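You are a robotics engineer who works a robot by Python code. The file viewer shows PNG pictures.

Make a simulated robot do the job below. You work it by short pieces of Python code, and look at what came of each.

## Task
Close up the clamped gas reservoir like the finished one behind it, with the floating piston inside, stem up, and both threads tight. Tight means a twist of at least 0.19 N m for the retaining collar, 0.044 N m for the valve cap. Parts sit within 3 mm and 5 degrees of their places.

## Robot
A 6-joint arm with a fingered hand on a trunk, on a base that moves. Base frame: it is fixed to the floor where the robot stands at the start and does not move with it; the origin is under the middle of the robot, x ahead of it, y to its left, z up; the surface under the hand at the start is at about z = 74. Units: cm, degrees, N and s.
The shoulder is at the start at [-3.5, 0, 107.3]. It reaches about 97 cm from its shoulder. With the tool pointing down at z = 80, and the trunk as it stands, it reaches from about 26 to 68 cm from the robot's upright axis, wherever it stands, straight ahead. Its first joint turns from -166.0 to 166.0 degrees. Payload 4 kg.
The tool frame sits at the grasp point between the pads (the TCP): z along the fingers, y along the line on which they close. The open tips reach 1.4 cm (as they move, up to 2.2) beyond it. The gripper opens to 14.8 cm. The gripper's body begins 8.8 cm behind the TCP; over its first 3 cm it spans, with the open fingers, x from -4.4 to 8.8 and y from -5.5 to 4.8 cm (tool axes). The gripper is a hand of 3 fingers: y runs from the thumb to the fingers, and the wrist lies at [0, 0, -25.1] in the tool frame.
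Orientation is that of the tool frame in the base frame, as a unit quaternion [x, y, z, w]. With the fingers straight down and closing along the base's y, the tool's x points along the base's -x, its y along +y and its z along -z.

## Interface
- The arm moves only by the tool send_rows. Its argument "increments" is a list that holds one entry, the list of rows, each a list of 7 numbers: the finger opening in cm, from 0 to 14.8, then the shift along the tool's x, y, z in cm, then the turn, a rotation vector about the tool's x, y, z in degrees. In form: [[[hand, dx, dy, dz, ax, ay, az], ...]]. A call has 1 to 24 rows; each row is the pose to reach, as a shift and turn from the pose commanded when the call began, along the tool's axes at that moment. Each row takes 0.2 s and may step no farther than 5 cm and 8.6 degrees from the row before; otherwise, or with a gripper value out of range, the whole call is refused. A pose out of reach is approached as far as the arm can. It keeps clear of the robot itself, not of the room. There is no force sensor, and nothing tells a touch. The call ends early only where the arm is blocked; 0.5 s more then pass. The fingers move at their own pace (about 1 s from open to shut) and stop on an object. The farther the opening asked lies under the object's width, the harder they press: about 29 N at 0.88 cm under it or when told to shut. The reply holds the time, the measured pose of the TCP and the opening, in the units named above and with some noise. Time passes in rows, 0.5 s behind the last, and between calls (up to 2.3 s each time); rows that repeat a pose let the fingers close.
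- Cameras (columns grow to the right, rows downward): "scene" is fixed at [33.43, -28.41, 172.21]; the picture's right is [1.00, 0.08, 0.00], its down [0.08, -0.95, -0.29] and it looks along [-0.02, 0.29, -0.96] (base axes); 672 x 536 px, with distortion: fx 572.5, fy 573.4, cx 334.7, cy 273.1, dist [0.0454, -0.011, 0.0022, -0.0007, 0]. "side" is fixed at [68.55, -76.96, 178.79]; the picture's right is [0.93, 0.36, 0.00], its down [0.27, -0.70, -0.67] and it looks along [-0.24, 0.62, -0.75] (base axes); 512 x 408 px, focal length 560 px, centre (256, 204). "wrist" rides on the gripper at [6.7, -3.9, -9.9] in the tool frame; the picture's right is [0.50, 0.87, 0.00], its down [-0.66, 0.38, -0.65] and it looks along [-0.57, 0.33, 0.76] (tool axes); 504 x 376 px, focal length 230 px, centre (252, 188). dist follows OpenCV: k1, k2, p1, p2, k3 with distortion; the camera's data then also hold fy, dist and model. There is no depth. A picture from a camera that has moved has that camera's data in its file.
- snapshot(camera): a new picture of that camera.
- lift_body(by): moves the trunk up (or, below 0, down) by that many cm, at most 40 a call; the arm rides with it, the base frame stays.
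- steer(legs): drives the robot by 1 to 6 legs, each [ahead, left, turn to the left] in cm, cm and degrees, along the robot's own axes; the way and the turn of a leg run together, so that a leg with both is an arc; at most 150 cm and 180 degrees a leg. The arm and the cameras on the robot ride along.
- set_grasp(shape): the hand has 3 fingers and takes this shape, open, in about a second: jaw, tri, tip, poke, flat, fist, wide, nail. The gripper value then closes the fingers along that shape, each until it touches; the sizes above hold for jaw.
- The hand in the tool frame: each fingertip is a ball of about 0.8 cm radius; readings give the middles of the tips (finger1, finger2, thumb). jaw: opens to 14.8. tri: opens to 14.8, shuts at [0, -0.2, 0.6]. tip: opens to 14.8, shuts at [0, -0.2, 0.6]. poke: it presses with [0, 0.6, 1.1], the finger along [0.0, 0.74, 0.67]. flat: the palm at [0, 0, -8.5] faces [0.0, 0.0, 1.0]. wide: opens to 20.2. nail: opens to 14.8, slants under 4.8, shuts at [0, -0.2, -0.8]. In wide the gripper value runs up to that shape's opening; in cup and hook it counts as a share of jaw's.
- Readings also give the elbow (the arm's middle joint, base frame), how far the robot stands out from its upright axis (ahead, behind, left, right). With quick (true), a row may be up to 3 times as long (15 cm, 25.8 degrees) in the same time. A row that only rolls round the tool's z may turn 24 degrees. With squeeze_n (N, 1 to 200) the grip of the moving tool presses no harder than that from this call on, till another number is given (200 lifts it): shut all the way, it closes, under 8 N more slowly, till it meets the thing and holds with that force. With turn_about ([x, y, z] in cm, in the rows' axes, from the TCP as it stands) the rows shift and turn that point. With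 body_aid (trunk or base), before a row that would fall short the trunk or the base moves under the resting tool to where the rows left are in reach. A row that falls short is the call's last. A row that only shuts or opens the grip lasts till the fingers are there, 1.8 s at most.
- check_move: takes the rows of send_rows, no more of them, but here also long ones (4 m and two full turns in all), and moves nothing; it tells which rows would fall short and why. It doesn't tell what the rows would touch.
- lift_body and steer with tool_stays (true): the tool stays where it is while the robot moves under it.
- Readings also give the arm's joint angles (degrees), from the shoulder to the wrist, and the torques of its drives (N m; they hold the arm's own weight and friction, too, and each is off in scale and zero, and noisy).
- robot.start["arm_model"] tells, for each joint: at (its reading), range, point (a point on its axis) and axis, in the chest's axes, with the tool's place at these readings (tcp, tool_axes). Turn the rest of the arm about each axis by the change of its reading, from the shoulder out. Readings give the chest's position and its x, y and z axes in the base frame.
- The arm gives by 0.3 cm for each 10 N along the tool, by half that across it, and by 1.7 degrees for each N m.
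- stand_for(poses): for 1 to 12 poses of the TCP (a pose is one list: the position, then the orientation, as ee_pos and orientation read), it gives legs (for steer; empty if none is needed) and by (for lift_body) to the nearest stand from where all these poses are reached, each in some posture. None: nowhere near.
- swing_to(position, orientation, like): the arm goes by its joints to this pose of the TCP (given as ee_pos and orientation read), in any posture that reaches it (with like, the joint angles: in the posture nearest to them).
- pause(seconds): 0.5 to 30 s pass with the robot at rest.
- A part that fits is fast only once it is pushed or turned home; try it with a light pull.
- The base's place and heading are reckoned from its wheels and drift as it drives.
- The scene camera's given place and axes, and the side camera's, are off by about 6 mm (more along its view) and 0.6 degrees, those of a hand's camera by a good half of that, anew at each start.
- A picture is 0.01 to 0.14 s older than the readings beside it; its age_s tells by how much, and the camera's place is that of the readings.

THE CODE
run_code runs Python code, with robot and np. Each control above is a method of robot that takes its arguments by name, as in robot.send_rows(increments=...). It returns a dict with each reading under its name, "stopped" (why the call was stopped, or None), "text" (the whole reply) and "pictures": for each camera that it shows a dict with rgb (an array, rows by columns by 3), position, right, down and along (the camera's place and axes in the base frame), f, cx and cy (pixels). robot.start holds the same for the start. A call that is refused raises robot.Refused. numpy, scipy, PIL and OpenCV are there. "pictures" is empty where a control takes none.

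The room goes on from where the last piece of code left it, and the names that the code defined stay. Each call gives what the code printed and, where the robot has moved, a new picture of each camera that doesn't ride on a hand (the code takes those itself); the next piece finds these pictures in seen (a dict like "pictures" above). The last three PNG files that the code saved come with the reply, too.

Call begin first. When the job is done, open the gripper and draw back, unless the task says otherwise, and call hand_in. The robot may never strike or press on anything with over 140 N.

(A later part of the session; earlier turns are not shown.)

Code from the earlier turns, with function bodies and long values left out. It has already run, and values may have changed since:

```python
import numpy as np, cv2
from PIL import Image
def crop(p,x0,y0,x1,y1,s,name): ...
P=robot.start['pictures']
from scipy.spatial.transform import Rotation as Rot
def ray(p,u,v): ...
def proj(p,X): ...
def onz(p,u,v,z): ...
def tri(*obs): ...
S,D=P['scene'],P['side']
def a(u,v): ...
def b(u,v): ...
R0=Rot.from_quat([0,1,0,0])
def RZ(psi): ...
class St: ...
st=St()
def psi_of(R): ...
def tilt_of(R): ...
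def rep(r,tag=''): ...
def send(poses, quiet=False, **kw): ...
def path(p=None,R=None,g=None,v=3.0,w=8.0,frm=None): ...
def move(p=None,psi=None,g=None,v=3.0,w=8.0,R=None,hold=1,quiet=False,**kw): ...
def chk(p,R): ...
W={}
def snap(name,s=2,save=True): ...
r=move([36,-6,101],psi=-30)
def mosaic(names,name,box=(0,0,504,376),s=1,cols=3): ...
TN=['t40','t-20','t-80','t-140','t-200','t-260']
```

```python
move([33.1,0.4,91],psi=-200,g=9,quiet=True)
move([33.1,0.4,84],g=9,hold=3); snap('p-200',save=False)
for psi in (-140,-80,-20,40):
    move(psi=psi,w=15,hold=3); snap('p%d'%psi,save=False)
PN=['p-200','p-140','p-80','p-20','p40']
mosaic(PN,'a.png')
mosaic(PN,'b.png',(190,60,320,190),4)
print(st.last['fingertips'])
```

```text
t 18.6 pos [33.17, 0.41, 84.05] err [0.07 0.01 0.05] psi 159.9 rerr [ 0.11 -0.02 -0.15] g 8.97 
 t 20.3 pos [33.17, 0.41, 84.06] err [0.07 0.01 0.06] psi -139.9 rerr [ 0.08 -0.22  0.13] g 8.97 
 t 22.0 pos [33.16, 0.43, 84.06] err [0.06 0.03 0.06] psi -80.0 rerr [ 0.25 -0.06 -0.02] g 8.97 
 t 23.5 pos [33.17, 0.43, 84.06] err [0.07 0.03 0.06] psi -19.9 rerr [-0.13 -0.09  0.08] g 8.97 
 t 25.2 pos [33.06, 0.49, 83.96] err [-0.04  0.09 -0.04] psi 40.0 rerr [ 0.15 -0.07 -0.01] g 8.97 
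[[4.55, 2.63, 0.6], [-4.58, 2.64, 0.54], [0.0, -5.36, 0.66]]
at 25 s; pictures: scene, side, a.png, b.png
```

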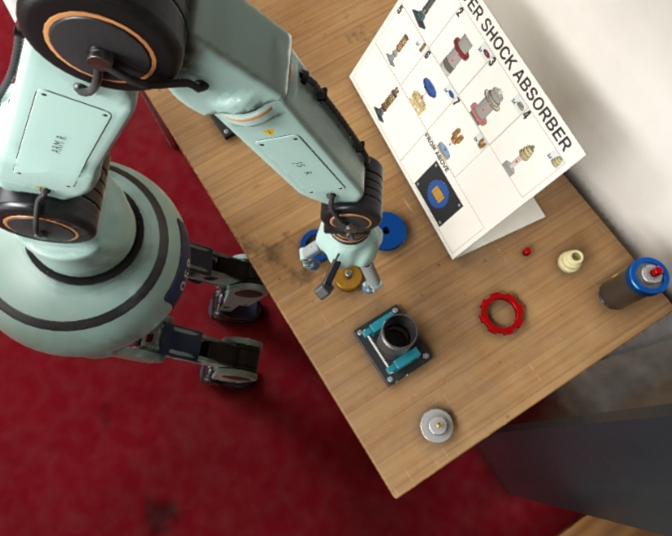

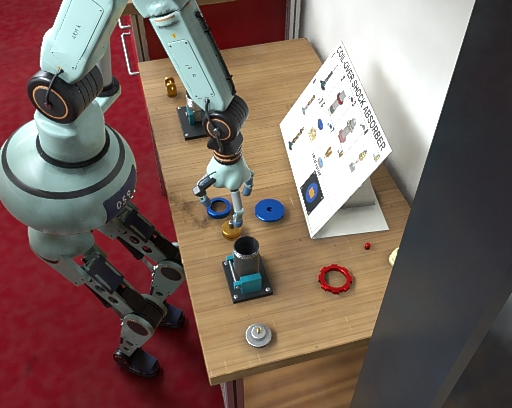

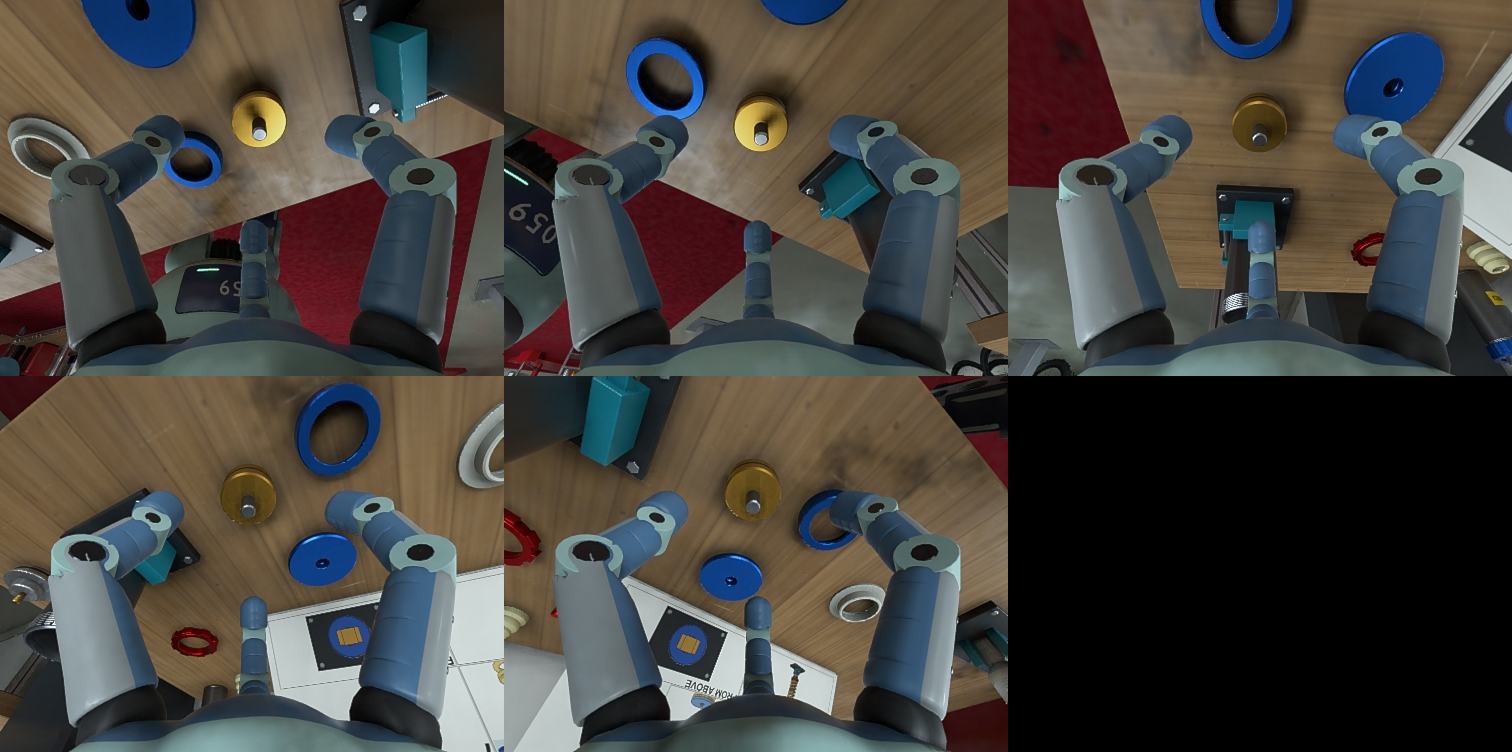

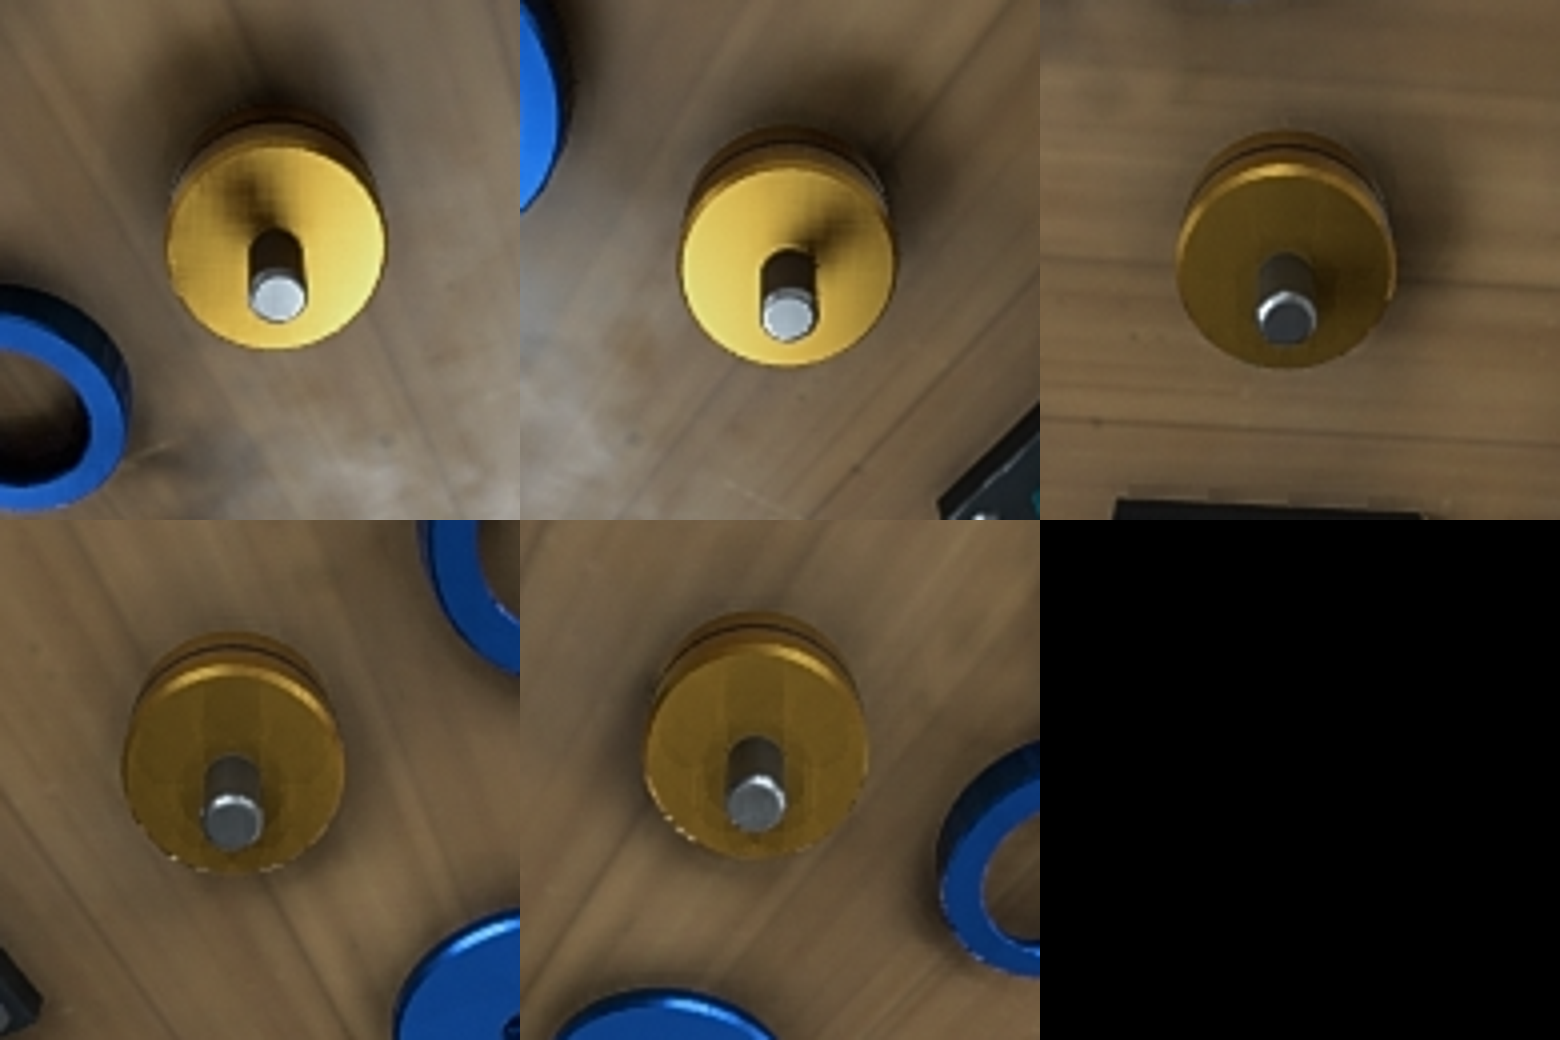

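```python
from scipy.optimize import least_squares
p0=P['wrist']
C0=np.stack([R0.inv().apply(p0['right']),R0.inv().apply(p0['down']),R0.inv().apply(p0['along'])],1)
# nominal mount, averaged
Cs=[];ts=[]
for n,p in W.items():
    Cs.append(Rot.from_matrix(p['cR'].inv().as_matrix()@np.stack([p['right'],p['down'],p['along']],1)))
    ts.append(p['cR'].inv().apply(p['position']-p['ee']))
print(np.array(ts)); Cm=Rot.concatenate(Cs).mean(); print(np.degrees([(Cm.inv()*c).as_rotvec() for c in Cs]))
print(Cm.as_matrix().T*100, np.mean(ts,0))
def c4(X,Y,y0): return (190+(X%520)/4,y0+(Y%520)/4)
obs={
't40':{'A':(233,26),'B':c4(37,86,70),'D':c4(468,48,70),'stem':(344,160),'disc':(307,205)},
't-20':{'D':(269,27),'A':c4(539,35,70),'C':c4(957,129,70),'stem':(394,25),'valve':(132,144)},
't-80':{'D':(218,45),'C':(289,49),'valve':(234,202)},
't-140':{'C':(236,40),'D':c4(49,646,70),'B':c4(466,611,70),'stem':(114,14),'valve':(341,175)},
't-200':{'B':(279,38),'C':c4(581,568,70),'A':c4(993,658,70),'stem':(155,153),'disc':(66,80),'valve':(415,43)},
't-260':{'B':(224,36),'A':(297,41),'stem':(252,196),'disc':(182,200)},
'p-200':{'stem':c4(278,298,60),'C':(359,14),'D':(374,108),'disc':(139,9)},
'p-140':{'stem':c4(789,317,60)},
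'p-80':{'stem':c4(1286,319,60),'disc':(386,87)},
'p-20':{'stem':c4(233,823,60),'disc':(323,188)},
'p40':{'stem':c4(756,803,60),'disc':(227,205),'C':(130,91)},
'w1':{'stem':(206.5,82),'disc':(241,134),'D':(145,59.5),'C':(162,106),'A':(88,66),'valve':(26.5,93)},
'w2':{'stem':(299.5,50.5),'disc':(352.5,93.5),'D':(228,67.5),'C':(257.5,108),'valve':(149.5,155.5)},
}
tm0=np.array([6.72,-3.88,-9.93])
def cam(p,m):
    Rc=(p['cR']*Cm*Rot.from_rotvec(np.radians(m[3:6]))).as_matrix()
    return dict(position=p['ee']+p['cR'].apply(tm0+m[:3]),right=Rc[:,0],down=Rc[:,1],along=Rc[:,2],f=230.3*(1+(m[6] if len(m)>6 else 0)),cx=252,cy=188,rgb=p['rgb'])
names=sorted({k for o in obs.values() for k in o})
X0=np.array([tri(*[(cam(W[n],np.zeros(6)),*o[k]) for n,o in obs.items() if k in o])[0] for k in names])
def res(x):
    m=x[:6];X=x[6:].reshape(-1,3);r=[]
    for n,o in obs.items():
        c=cam(W[n],m)
        for k,uv in o.items(): r+=list(proj(c,X[names.index(k)])[0]-uv)
    return np.array(r+list(m[:3]/0.3*0.7)+list(m[3:]/0.35*0.7))
s=least_squares(res,np.r_[np.zeros(6),X0.ravel()],loss='soft_l1')
M=s.x[:6];print('mount',M,'rms',np.sqrt(np.mean(s.fun**2)),np.sqrt(np.diag(np.linalg.inv(s.jac.T@s.jac)))[:6])
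for k,X,Y in zip(names,s.x[6:].reshape(-1,3),X0): print(k,X,Y)
print(s.fun)
```

```text
[[  6.6   -3.73  -9.91]
 [  6.64  -3.84  -9.93]
 [  6.71  -3.85 -10.01]
 [  6.74  -3.7   -9.91]
 [  6.78  -3.94  -9.89]
 [  6.75  -3.86  -9.95]
 [  6.75  -3.94  -9.93]
 [  6.71  -3.98 -10.03]
 [  6.79  -3.82  -9.97]
 [  6.83  -3.86  -9.86]
 [  6.66  -3.86  -9.77]
 [  6.79  -3.8   -9.74]
 [  6.82  -3.9   -9.95]]
[[-0.14  0.16  0.09]
 [ 0.17 -0.14  0.04]
 [-0.11 -0.08 -0.12]
 [ 0.16 -0.04  0.06]
 [ 0.   -0.2   0.  ]
 [ 0.01  0.06  0.14]
 [-0.08 -0.08  0.13]
 [-0.08 -0.18 -0.13]
 [ 0.1  -0.04 -0.01]
 [ 0.09  0.13 -0.16]
 [ 0.08  0.23  0.15]
 [-0.09  0.1  -0.13]
 [-0.1   0.07 -0.07]]
[[ 49.93  86.65   0.06]
 [-65.56  37.82 -65.36]
 [-56.65  32.6   75.68]] [ 6.74 -3.85 -9.91]
mount [ 0.78 -0.68 -0.   -0.39  0.12  0.08] rms 1.2359712444093167 [0.09 0.07 0.43 0.19 0.14 0.15]
A [ 41.27 -16.94  74.75] [ 41.18 -16.28  76.49]
B [ 47.03 -12.65  74.73] [ 46.47 -12.38  77.18]
C [41.65 -5.22 74.75] [41.49 -5.24 76.3 ]
D [35.81 -9.56 74.64] [36.09 -9.39 76.09]
disc [39.43  9.2  75.  ] [39.24  8.64 76.22]
stem [33.3  -0.03 77.56] [33.53 -0.23 78.7 ]
valve [ 48.93 -23.68  77.23] [ 48.27 -22.35  79.36]
[-0.28 -1.05  0.76 -0.24 -0.78 -0.07  2.41 -0.45  0.23  1.43  5.21  5.96  0.15  0.3   0.08 -0.76  0.86  1.41 -0.26 -0.36 -2.38  0.33  0.14  1.51
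  0.18  0.93 -0.16 -1.98  0.97 -0.59  0.01 -0.11  0.31  0.62 -0.03  0.49  5.95 -0.3  -0.49 -0.08 -0.34 -0.48 -0.5   1.21 -0.07 -0.37 -0.01 -0.11
 -0.44  0.68  0.82  0.7  -2.13  1.06  0.25  0.45  0.47 -0.52  0.28  0.23 -0.46  0.72 -0.95 -0.38  0.22 -0.55  0.16 -0.28 -0.61  1.04 -0.2  -0.79
 -0.28 -1.21 -0.01 -0.49  0.63 -0.11 -0.3   0.1  -0.6   0.86  0.02 -0.03 -0.2  -0.22  0.1  -0.14  0.31  0.92  1.85  0.89 -0.11 -0.41 -0.41 -0.66
 -0.95 -1.39 -0.58 -1.31 -0.41 -1.2   1.83 -1.58 -0.   -0.77  0.23  0.16]
at 25 s; pictures: none, as the robot has not moved
```

```python
from PIL import ImageDraw
def patches(items,name,h=12,s=7,cols=9):
    ims=[]
    for lab,rgb,(u,v) in items:
        im=Image.fromarray(rgb).transform((2*h*s,2*h*s),Image.EXTENT,(u-h,v-h,u+h,v+h),Image.BICUBIC)
        d=ImageDraw.Draw(im);c=h*s
        d.line([c-5,c,c+5,c],fill=(255,0,255));d.line([c,c-5,c,c+5],fill=(255,0,255));d.text((2,2),lab,fill=(0,255,0))
        ims.append(np.array(im))
    while len(ims)%cols: ims.append(ims[0]*0)
    Image.fromarray(np.vstack([np.hstack(ims[i:i+cols]) for i in range(0,len(ims),cols)])).save(name)
items=[(n+' '+k,W[n]['rgb'],uv) for n,o in obs.items() for k,uv in o.items()]
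patches(items,'a.png')
# fingertips
for n,nm in (('t-80','b.png'),('p-80','c.png')):
    p=W[n]; im=Image.fromarray(p['rgb']).resize((1512,1128),Image.BICUBIC); d=ImageDraw.Draw(im)
    for m,col in ((np.zeros(6),(255,0,0)),(M,(0,255,0))):
        c=cam(p,m)
        for t in p['tips']:
            X=p['ee']+p['cR'].apply(t); a_=(X-c['position']);a_/=np.linalg.norm(a_)
            e1=np.cross(a_,[0,0,1]);e1/=np.linalg.norm(e1);e2=np.cross(a_,e1)
            th=np.linspace(0,2*np.pi,40)[:,None]
            uv=proj(c,X+0.8*(np.cos(th)*e1+np.sin(th)*e2))*3
            d.line([tuple(x) for x in uv],fill=col)
    im.crop((150,200,1400,900)).save(nm)
```

```text
at 25 s; pictures: a.png, b.png, c.png
```

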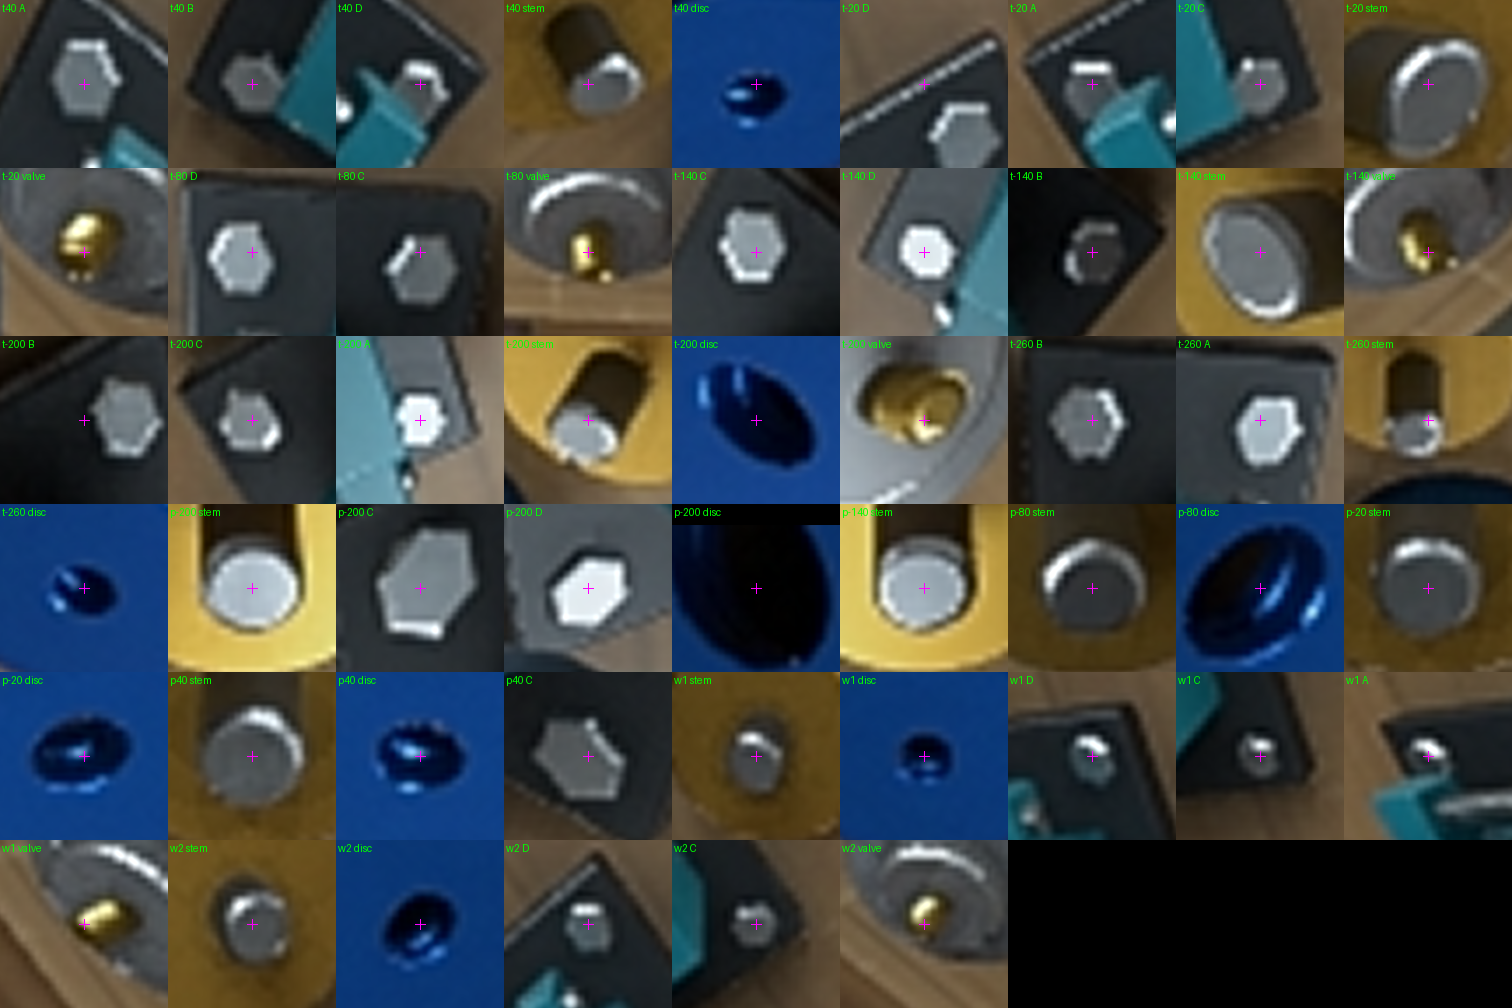

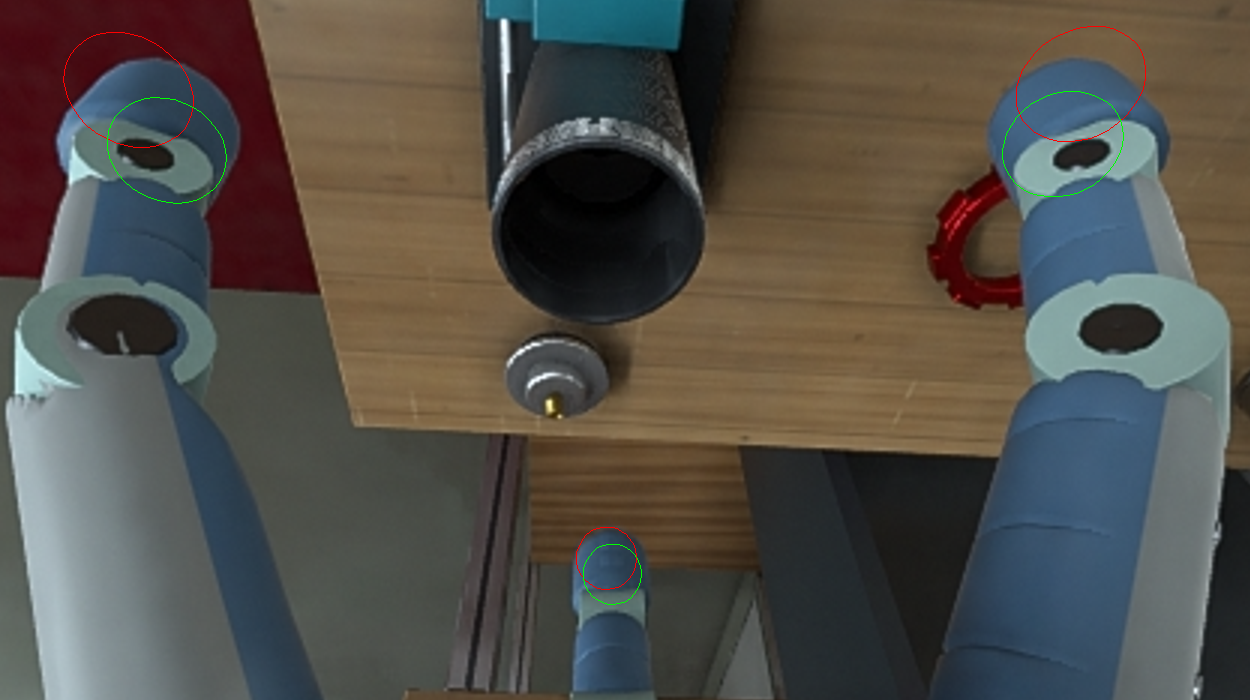

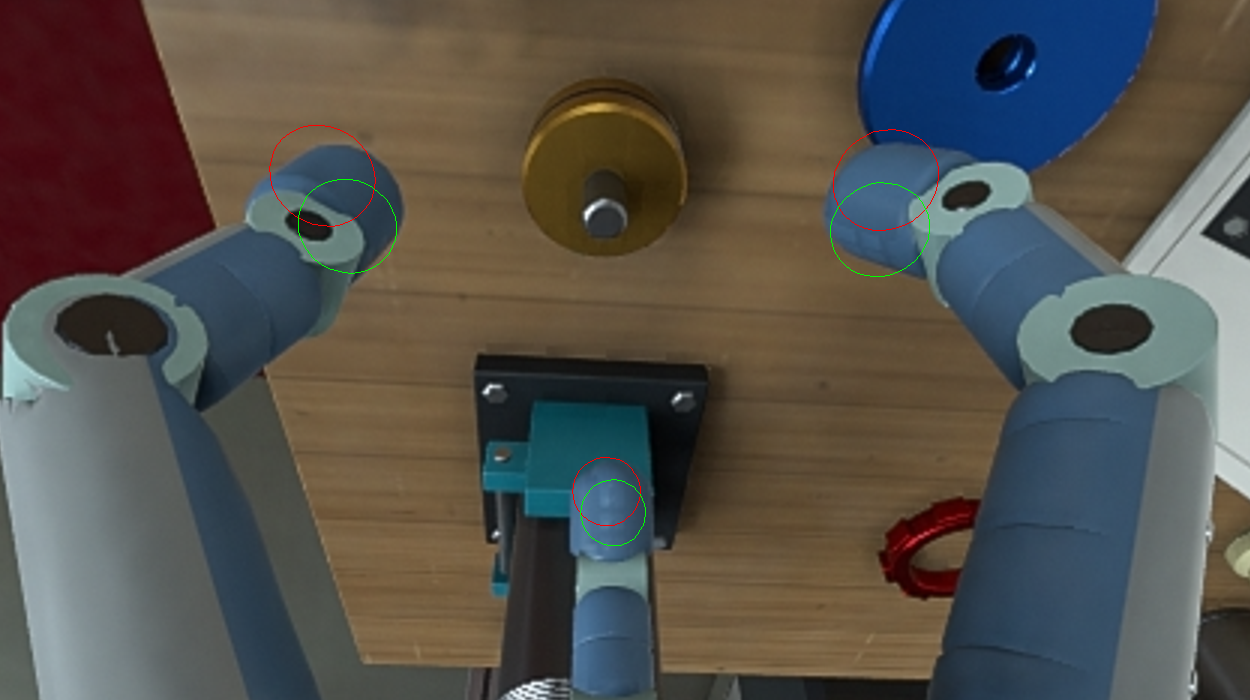

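```python
corr=[(0,-1),(-1,2),(-3,4),(13,4),(-2,15),(41,54),(0,9),(-1,4),(10,17),
(-4,10),(-9,9),(5,20),(2,20),(-4,-7),(1,0),(4,4),(-10,7),(9,10),
(44,0),(-5,3),(0,0),(-6,17),(1,-6),(16,-15),(-8,4),(7,10),(-14,17),
(-2,2),(0,3),(6,-10),(1,3),None,(-2,3),(3,7),(-5,7),(-1,6),
(-4,-2),(-2,6),(1,0),(-13,5),(-2,7),(1,1),(0,7),(-4,2),None,
None,(4,5),(0,2),(1,6),(-1,1),(-3,6)]
obs2={};i=0
for n,o in obs.items():
    obs2[n]={}
    for k,uv in o.items():
        if corr[i] is not None: obs2[n][k]=np.array(uv)+np.array(corr[i])/7
        i+=1
VN=list(obs2)
def res(x):
    m=x[:6];X=x[6:6+3*len(names)].reshape(-1,3);dv=x[6+3*len(names):].reshape(-1,6);r=[]
    for j,(n,o) in enumerate(obs2.items()):
        p=dict(W[n]);p['ee']=p['ee']+dv[j,:3];p['cR']=Rot.from_rotvec(np.radians(dv[j,3:]))*p['cR']
        c=cam(p,m)
        for k,uv in o.items(): r+=list((proj(c,X[names.index(k)])[0]-uv)/0.3)
    return np.array(r+list(m[:3]/0.4)+list(m[3:]/0.4)+list((dv/[.03,.03,.03,.07,.07,.07]).ravel()))
s=least_squares(res,np.r_[M,X0.ravel(),np.zeros(6*len(VN))])
M=s.x[:6];print('mount',M,'rms',np.sqrt(np.mean(s.fun**2)),np.sqrt(np.diag(np.linalg.inv(s.jac.T@s.jac)))[:6])
for k,X in zip(names,s.x[6:].reshape(-1,3)): print(k,X)
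print(s.x[6+3*len(names):].reshape(-1,6))
print(s.fun[:96]*.3)
```

```text
mount [ 0.73 -0.6   0.03 -0.13  0.04  0.07] rms 0.6614071239741537 [0.04 0.03 0.4  0.08 0.08 0.08]
A [ 41.27 -16.91  74.86]
B [ 47.09 -12.66  74.86]
C [41.7  -5.23 74.83]
D [35.87 -9.5  74.78]
disc [39.51  9.23 74.87]
stem [33.31 -0.02 77.68]
valve [ 49.1  -23.76  77.24]
[[ 0.01  0.02  0.02  0.02 -0.01  0.06]
 [-0.02 -0.    0.02 -0.01  0.01  0.  ]
 [-0.02  0.   -0.01  0.01  0.04  0.05]
 [ 0.03 -0.01 -0.02 -0.01 -0.06 -0.02]
 [ 0.    0.01  0.   -0.   -0.   -0.05]
 [ 0.    0.01 -0.    0.02  0.    0.  ]
 [-0.02 -0.02 -0.01 -0.02  0.01 -0.06]
 [ 0.02 -0.   -0.   -0.   -0.01  0.  ]
 [-0.01  0.01  0.01  0.03 -0.01 -0.01]
 [-0.02 -0.   -0.01 -0.01  0.03  0.02]
 [ 0.    0.   -0.    0.01 -0.    0.01]
 [ 0.03  0.01  0.01  0.03 -0.08  0.03]
 [-0.01 -0.03 -0.01 -0.05  0.05 -0.04]]
[-0.31 -0.3   0.06  0.13 -0.52  0.75  0.91  0.09  0.   -0.45 -0.15  0.    0.19  0.07  0.09 -0.    0.13 -0.09 -0.31  0.04 -0.32 -0.09 -0.09  0.05
  0.45 -0.13  0.21 -0.27  0.24 -0.11 -0.22  0.2   0.09  0.07  0.   -0.05  0.04 -0.33  0.2  -0.12 -0.29  0.31 -0.21 -0.09  0.05  0.08  0.07  0.16
  0.12  0.04 -0.15 -0.01 -0.22 -0.09  0.15  0.12 -0.06 -0.32  0.2   0.29 -0.07  0.08  0.15 -0.05 -0.25 -0.14  0.24  0.1  -0.11 -0.04  0.14 -0.23
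 -0.05 -0.11 -0.04  0.08  0.07  0.05 -0.3   0.41 -0.03  0.16 -0.13 -0.23  0.42  0.2  -0.04  0.15 -0.13  0.16 -0.31 -0.49 -0.12  0.05  0.2  -0.18]
at 25 s; pictures: none, as the robot has not moved
```

```python
from scipy.ndimage import map_coordinates, gaussian_filter
def C(n): return cam(W[n] if isinstance(n,str) else n,M)
def circ(c,r,n=72,th=None):
    th=np.linspace(0,2*np.pi,n) if th is None else th
    return np.array(c)+r*np.stack([np.cos(th),np.sin(th),0*th],1)
def overlay(views,circles,name,center=None,h=50,s=5,cols=3):
    ims=[]
    for n in views:
        c=C(n) if isinstance(n,str) else n
        u,v=proj(c,center if center is not None else circles[0][:3])[0]
        im=Image.fromarray(c['rgb']).transform((int(2*h*s),int(2*h*s)),Image.EXTENT,(u-h,v-h,u+h,v+h),Image.BICUBIC); d=ImageDraw.Draw(im)
        for k,ci in enumerate(circles):
            uv=(proj(c,circ(ci[:3],ci[3],49))-[u-h,v-h])*s
            col=[(255,0,255),(0,255,0),(255,255,0),(0,255,255),(255,80,0)][k%5]
            for x,y in uv: d.ellipse([x-1,y-1,x+1,y+1],fill=col)
        if isinstance(n,str): d.text((2,2),n,fill=(0,255,0))
        ims.append(np.array(im))
    while len(ims)%cols: ims.append(ims[0]*0)
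    Image.fromarray(np.vstack([np.hstack(ims[i:i+cols]) for i in range(0,len(ims),cols)])).save(name)
def edges(c,ci,half=100,rng=2.5,side=1):
    # edge points on the far (side=1) or near (-1) arc of a level circle
    d=np.array(ci[:2])-c['position'][:2]; a0=np.arctan2(d[1],d[0])+(0 if side>0 else np.pi)
    th=a0+np.radians(np.arange(-half,half+1,5))
    uv=proj(c,circ(ci[:3],ci[3],th=th)); t=proj(c,circ(ci[:3],ci[3],th=th+0.01))-uv
    nr=np.stack([t[:,1],-t[:,0]],1); nr/=np.linalg.norm(nr,axis=1)[:,None]
    ss=np.arange(-rng-.5,rng+.51,0.1); out=[]
    im=c['rgb'].astype(float)
    for q,nn in zip(uv,nr):
        pts=q+ss[:,None]*nn-0.5
        pr=np.stack([map_coordinates(im[...,k],[pts[:,1],pts[:,0]],order=1) for k in range(3)],1)
        g=np.linalg.norm(pr[10:]-pr[:-10],axis=1); g=gaussian_filter(g,2); i=np.argmax(g)
        if g[i]>8 and 0<i<len(g)-1: out.append(q+ss[i+5]*nn)
    return np.array(out)
def fitcirc(views,ci,half=100,side=1,fix={},rngs=(4,2.5,1.5,1.5)):
    ci=np.array(ci,float); cs=[C(n) if isinstance(n,str) else n for n in views]
    for k,v in fix.items(): ci[k]=v
    free=[k for k in range(4) if k not in fix]
    for rng in rngs:
        E=[edges(c,ci,half,rng,side) for c in cs]
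        Rr=[np.array([ray(c,*e)[1] for e in ee]) for c,ee in zip(cs,E)]
        def f(x):
            y=ci.copy();y[free]=x;r=[]
            for c,dd in zip(cs,Rr):
                if len(dd)==0: continue
                o=c['position'];X=o+dd*((y[2]-o[2])/dd[:,2])[:,None]
                r+=list(np.linalg.norm(X[:,:2]-y[:2],axis=1)-y[3])
            return np.array(r)
        s=least_squares(f,ci[free],loss='cauchy',f_scale=0.03);ci[free]=s.x
    print('circle',np.round(ci,3).tolist(),'mad %.3f'%np.median(abs(s.fun)),len(s.fun))
    return ci
print(tri(*[(C(n),*c4(X,Y,70)) for n,(X,Y) in zip(TN,[(250,250),(748,268),(1278,291),(264,820),(804,802),(1317,774)])]))
X=tri(*[(C(n),*c4(X,Y,70)) for n,(X,Y) in zip(TN,[(250,250),(748,268),(1278,291),(264,820),(804,802),(1317,774)])])[0]
tube=fitcirc(TN,[*X,2.55])
overlay(TN,[tube],'a.png')
pis=fitcirc(PN,[33.31,-0.02,75.7,2.25],half=85)
overlay(PN,[pis,[*pis[:2],74,pis[3]],[33.31,-0.02,77.68,0.55]],'b.png',h=40,s=6)
```

```text
(array([ 41.47, -11.1 ,  85.08]), [0.03, 0.0, 0.04, 0.03, 0.02, 0.03])
circle [41.49, -11.08, 85.666, 2.478] mad 0.010 184
circle [33.325, -0.01, 75.657, 2.334] mad 0.030 170
at 25 s; pictures: a.png, b.png
```

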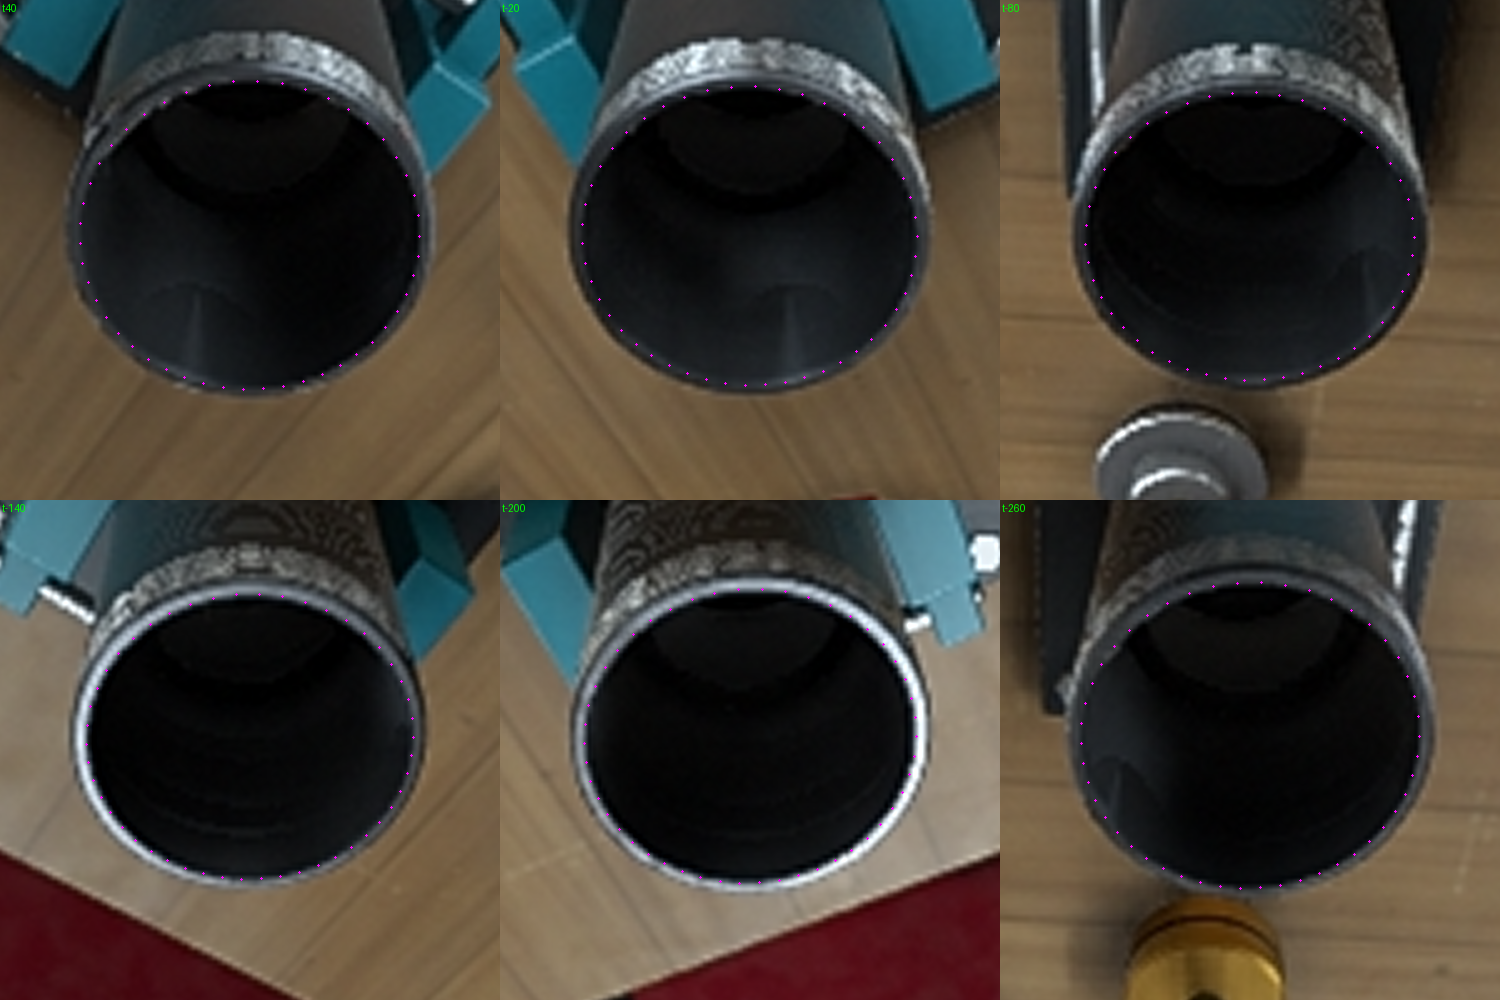

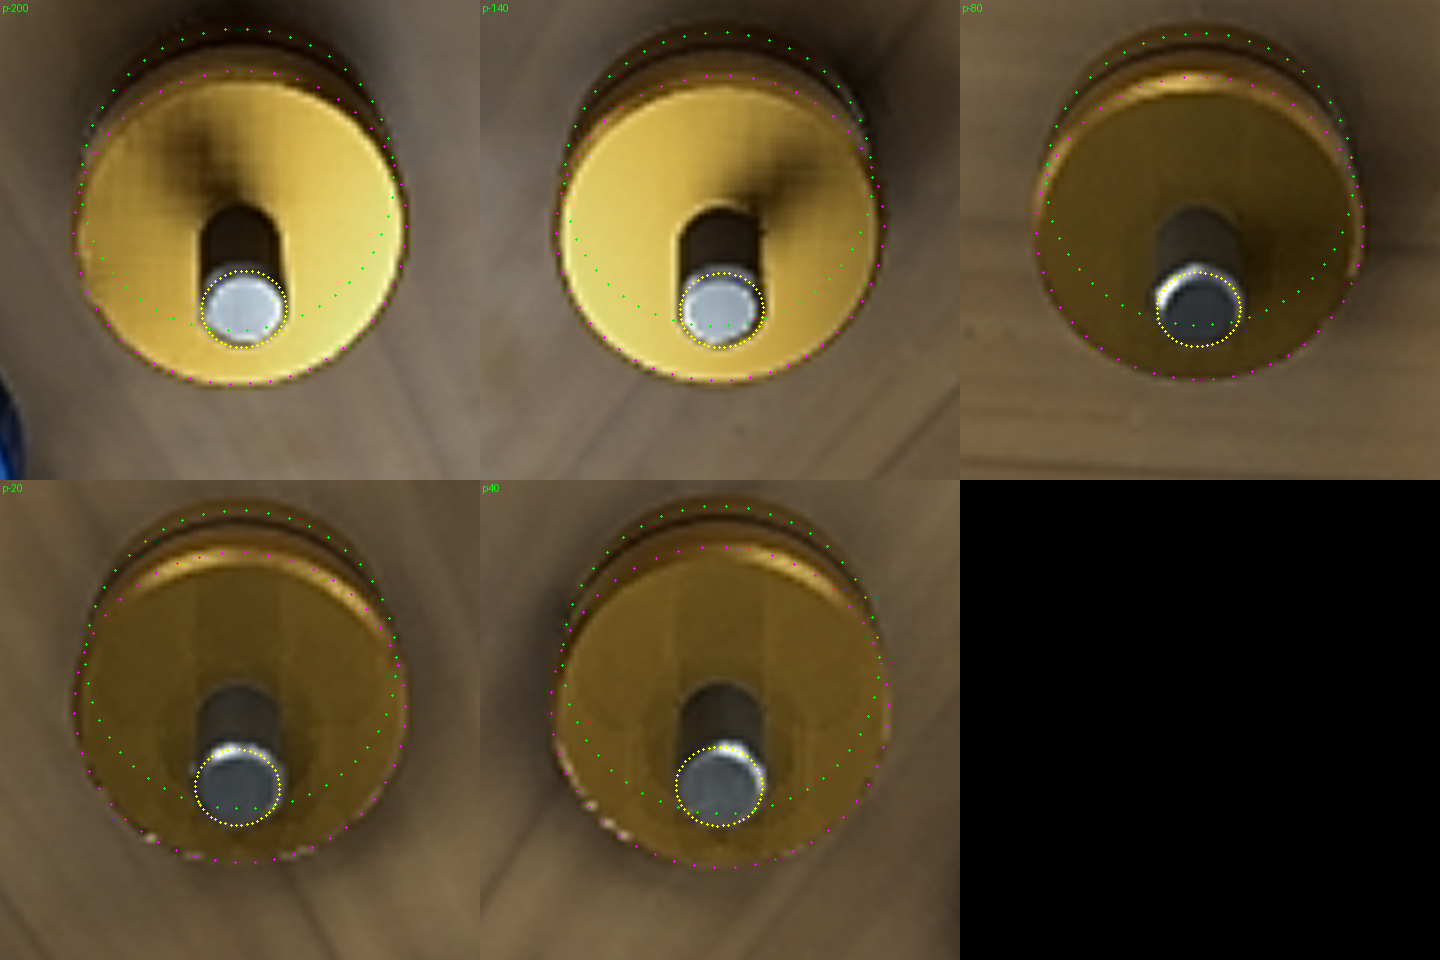

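```python
tube=fitcirc(TN,[41.48,-11.09,85.05,2.72],rngs=(1.2,1,1),half=95)
tin=fitcirc(['t-140','t-200'],[41.48,-11.09,85.1,2.45],rngs=(1.2,1,1),half=180)
def bright(n,g=0.45):
    c=dict(C(n)); c['rgb']=(255*(c['rgb']/255.)**g).astype(np.uint8); return c
overlay([bright(n) for n in TN],[tube,tin,[*tube[:2],81,2.45]],'a.png')
col=fitcirc(['p-140','p-20','t-260','w1'],[27.3,5.7,75.2,3.05],half=90)
overlay(['p-140','p-20','t-260','w1','p-200','p40'],[col,[*col[:2],73.65,col[3]]],'b.png',h=60,s=4)
print(np.hypot(*(col[:2]-pis[:2])))
```

```text
circle [41.487, -11.081, 85.244, 2.688] mad 0.024 139
circle [41.521, -11.063, 85.425, 2.496] mad 0.016 65
circle [27.415, 5.714, 74.991, 2.911] mad 0.029 141
8.228299108183327
at 25 s; pictures: a.png, b.png
```

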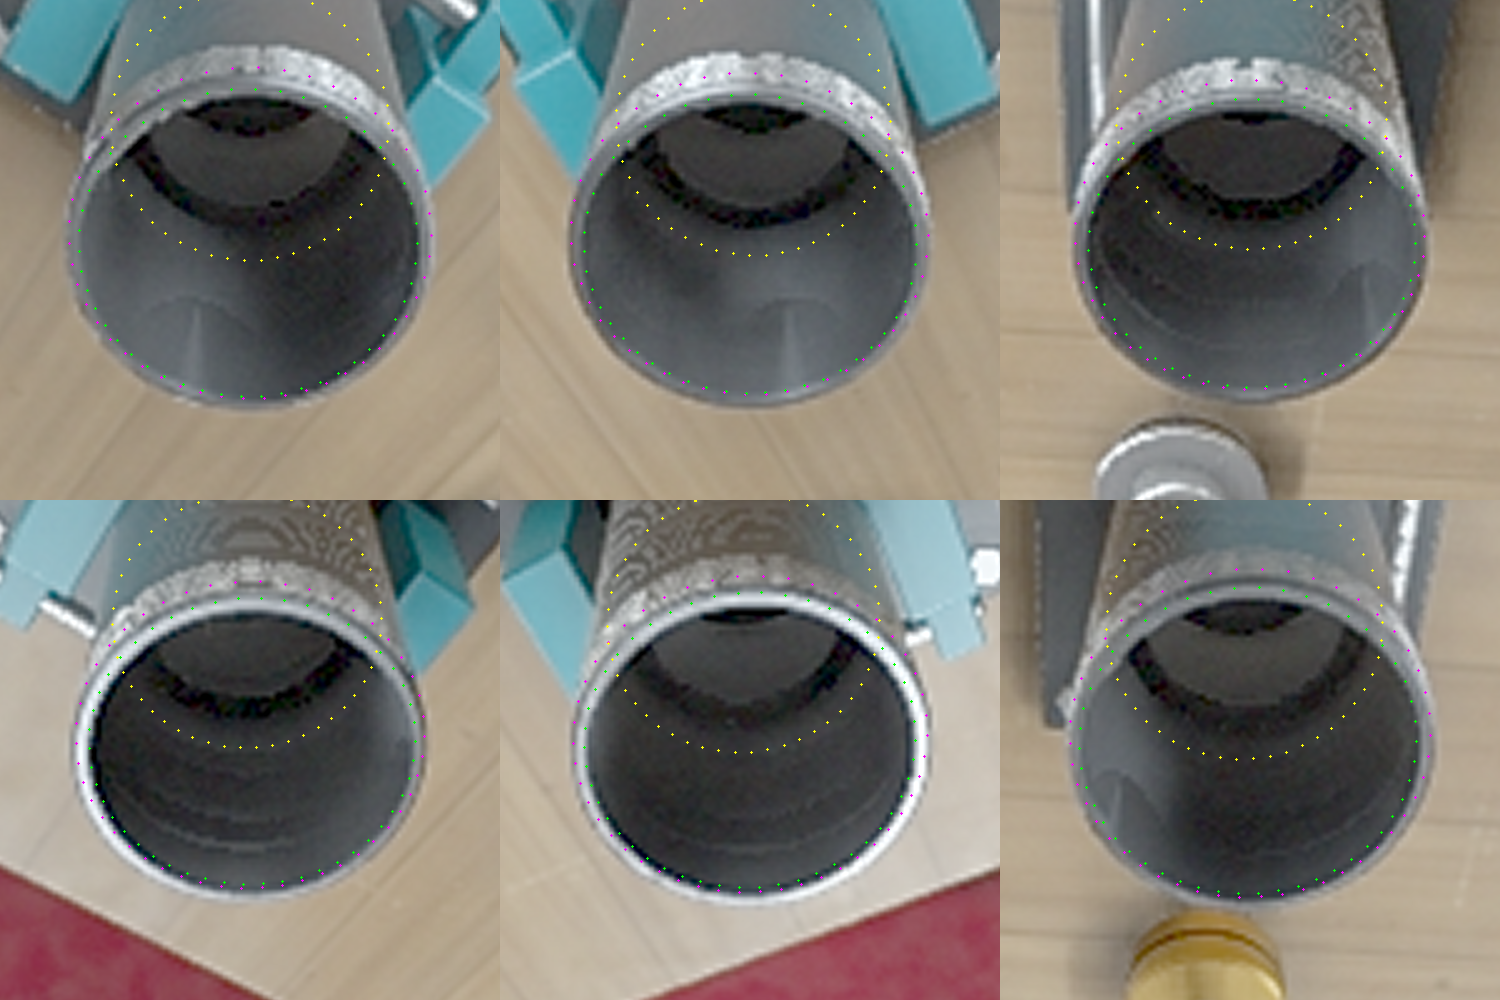

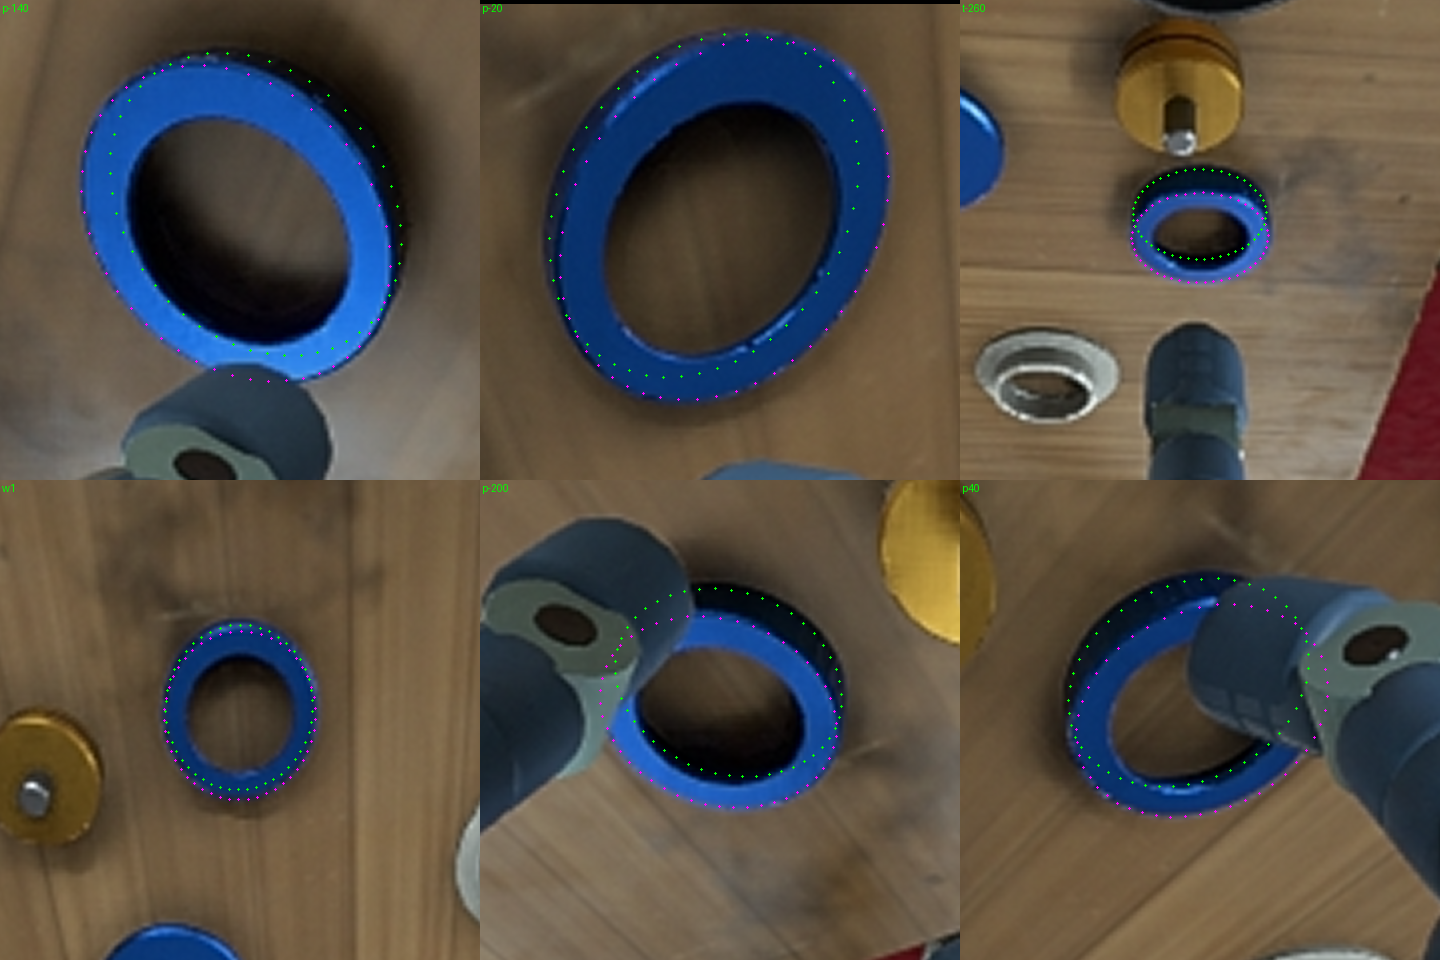

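```python
print('pillar',onz(S,480,447,0),onz(S,500,478,0))
tin=fitcirc(TN,[41.49,-11.08,85.7,2.45],rngs=(1.2,1,1),half=60,side=-1,fix={2:85.7})
tout=fitcirc(TN,[41.49,-11.08,85.7,2.65],rngs=(1.2,1,1),half=70,fix={2:85.7})
overlay([bright(n) for n in TN],[tout,tin,[*tube[:2],80,2.45],[*tube[:2],80,2.1]],'c.png')
move([33.1,0.4,93],quiet=True)
move([49.1,-23.76,93],psi=-20,quiet=True)
move([49.1,-23.76,83],hold=3); snap('e-20',save=False)
for psi in (-80,-140,-200,-260):
    move(psi=psi,w=15,hold=3); snap('e%d'%psi,save=False)
EN=['e-20','e-80','e-140','e-200','e-260']
mosaic(EN,'a.png')
mosaic(EN,'b.png',(190,60,320,190),4)
```

```text
pillar [ 74.76 -23.99   0.  ] [ 80.33 -31.77   0.  ]
circle [41.49, -11.083, 85.7, 2.472] mad 0.013 144
circle [41.499, -11.091, 85.7, 2.638] mad 0.018 149
 t 30.3 pos [49.01, -23.65, 83.02] err [-0.09  0.11  0.02] psi -19.9 rerr [0.15 0.21 0.08] g 8.97 
 t 31.9 pos [49.02, -23.65, 83.05] err [-0.08  0.11  0.05] psi -80.0 rerr [ 0.09 -0.07 -0.02] g 8.97 
 t 33.6 pos [49.02, -23.65, 83.05] err [-0.08  0.11  0.05] psi -140.1 rerr [ 0.    0.   -0.12] g 8.97 
 t 35.3 pos [49.02, -23.64, 83.05] err [-0.08  0.12  0.05] psi 160.0 rerr [-0.02 -0.11 -0.04] g 8.97 
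 t 37.0 pos [49.04, -23.69, 83.06] err [-0.06  0.07  0.06] psi 100.0 rerr [ 0.26 -0.22 -0.02] g 8.97
at 37 s; pictures: scene, side, c.png, a.png, b.png
```

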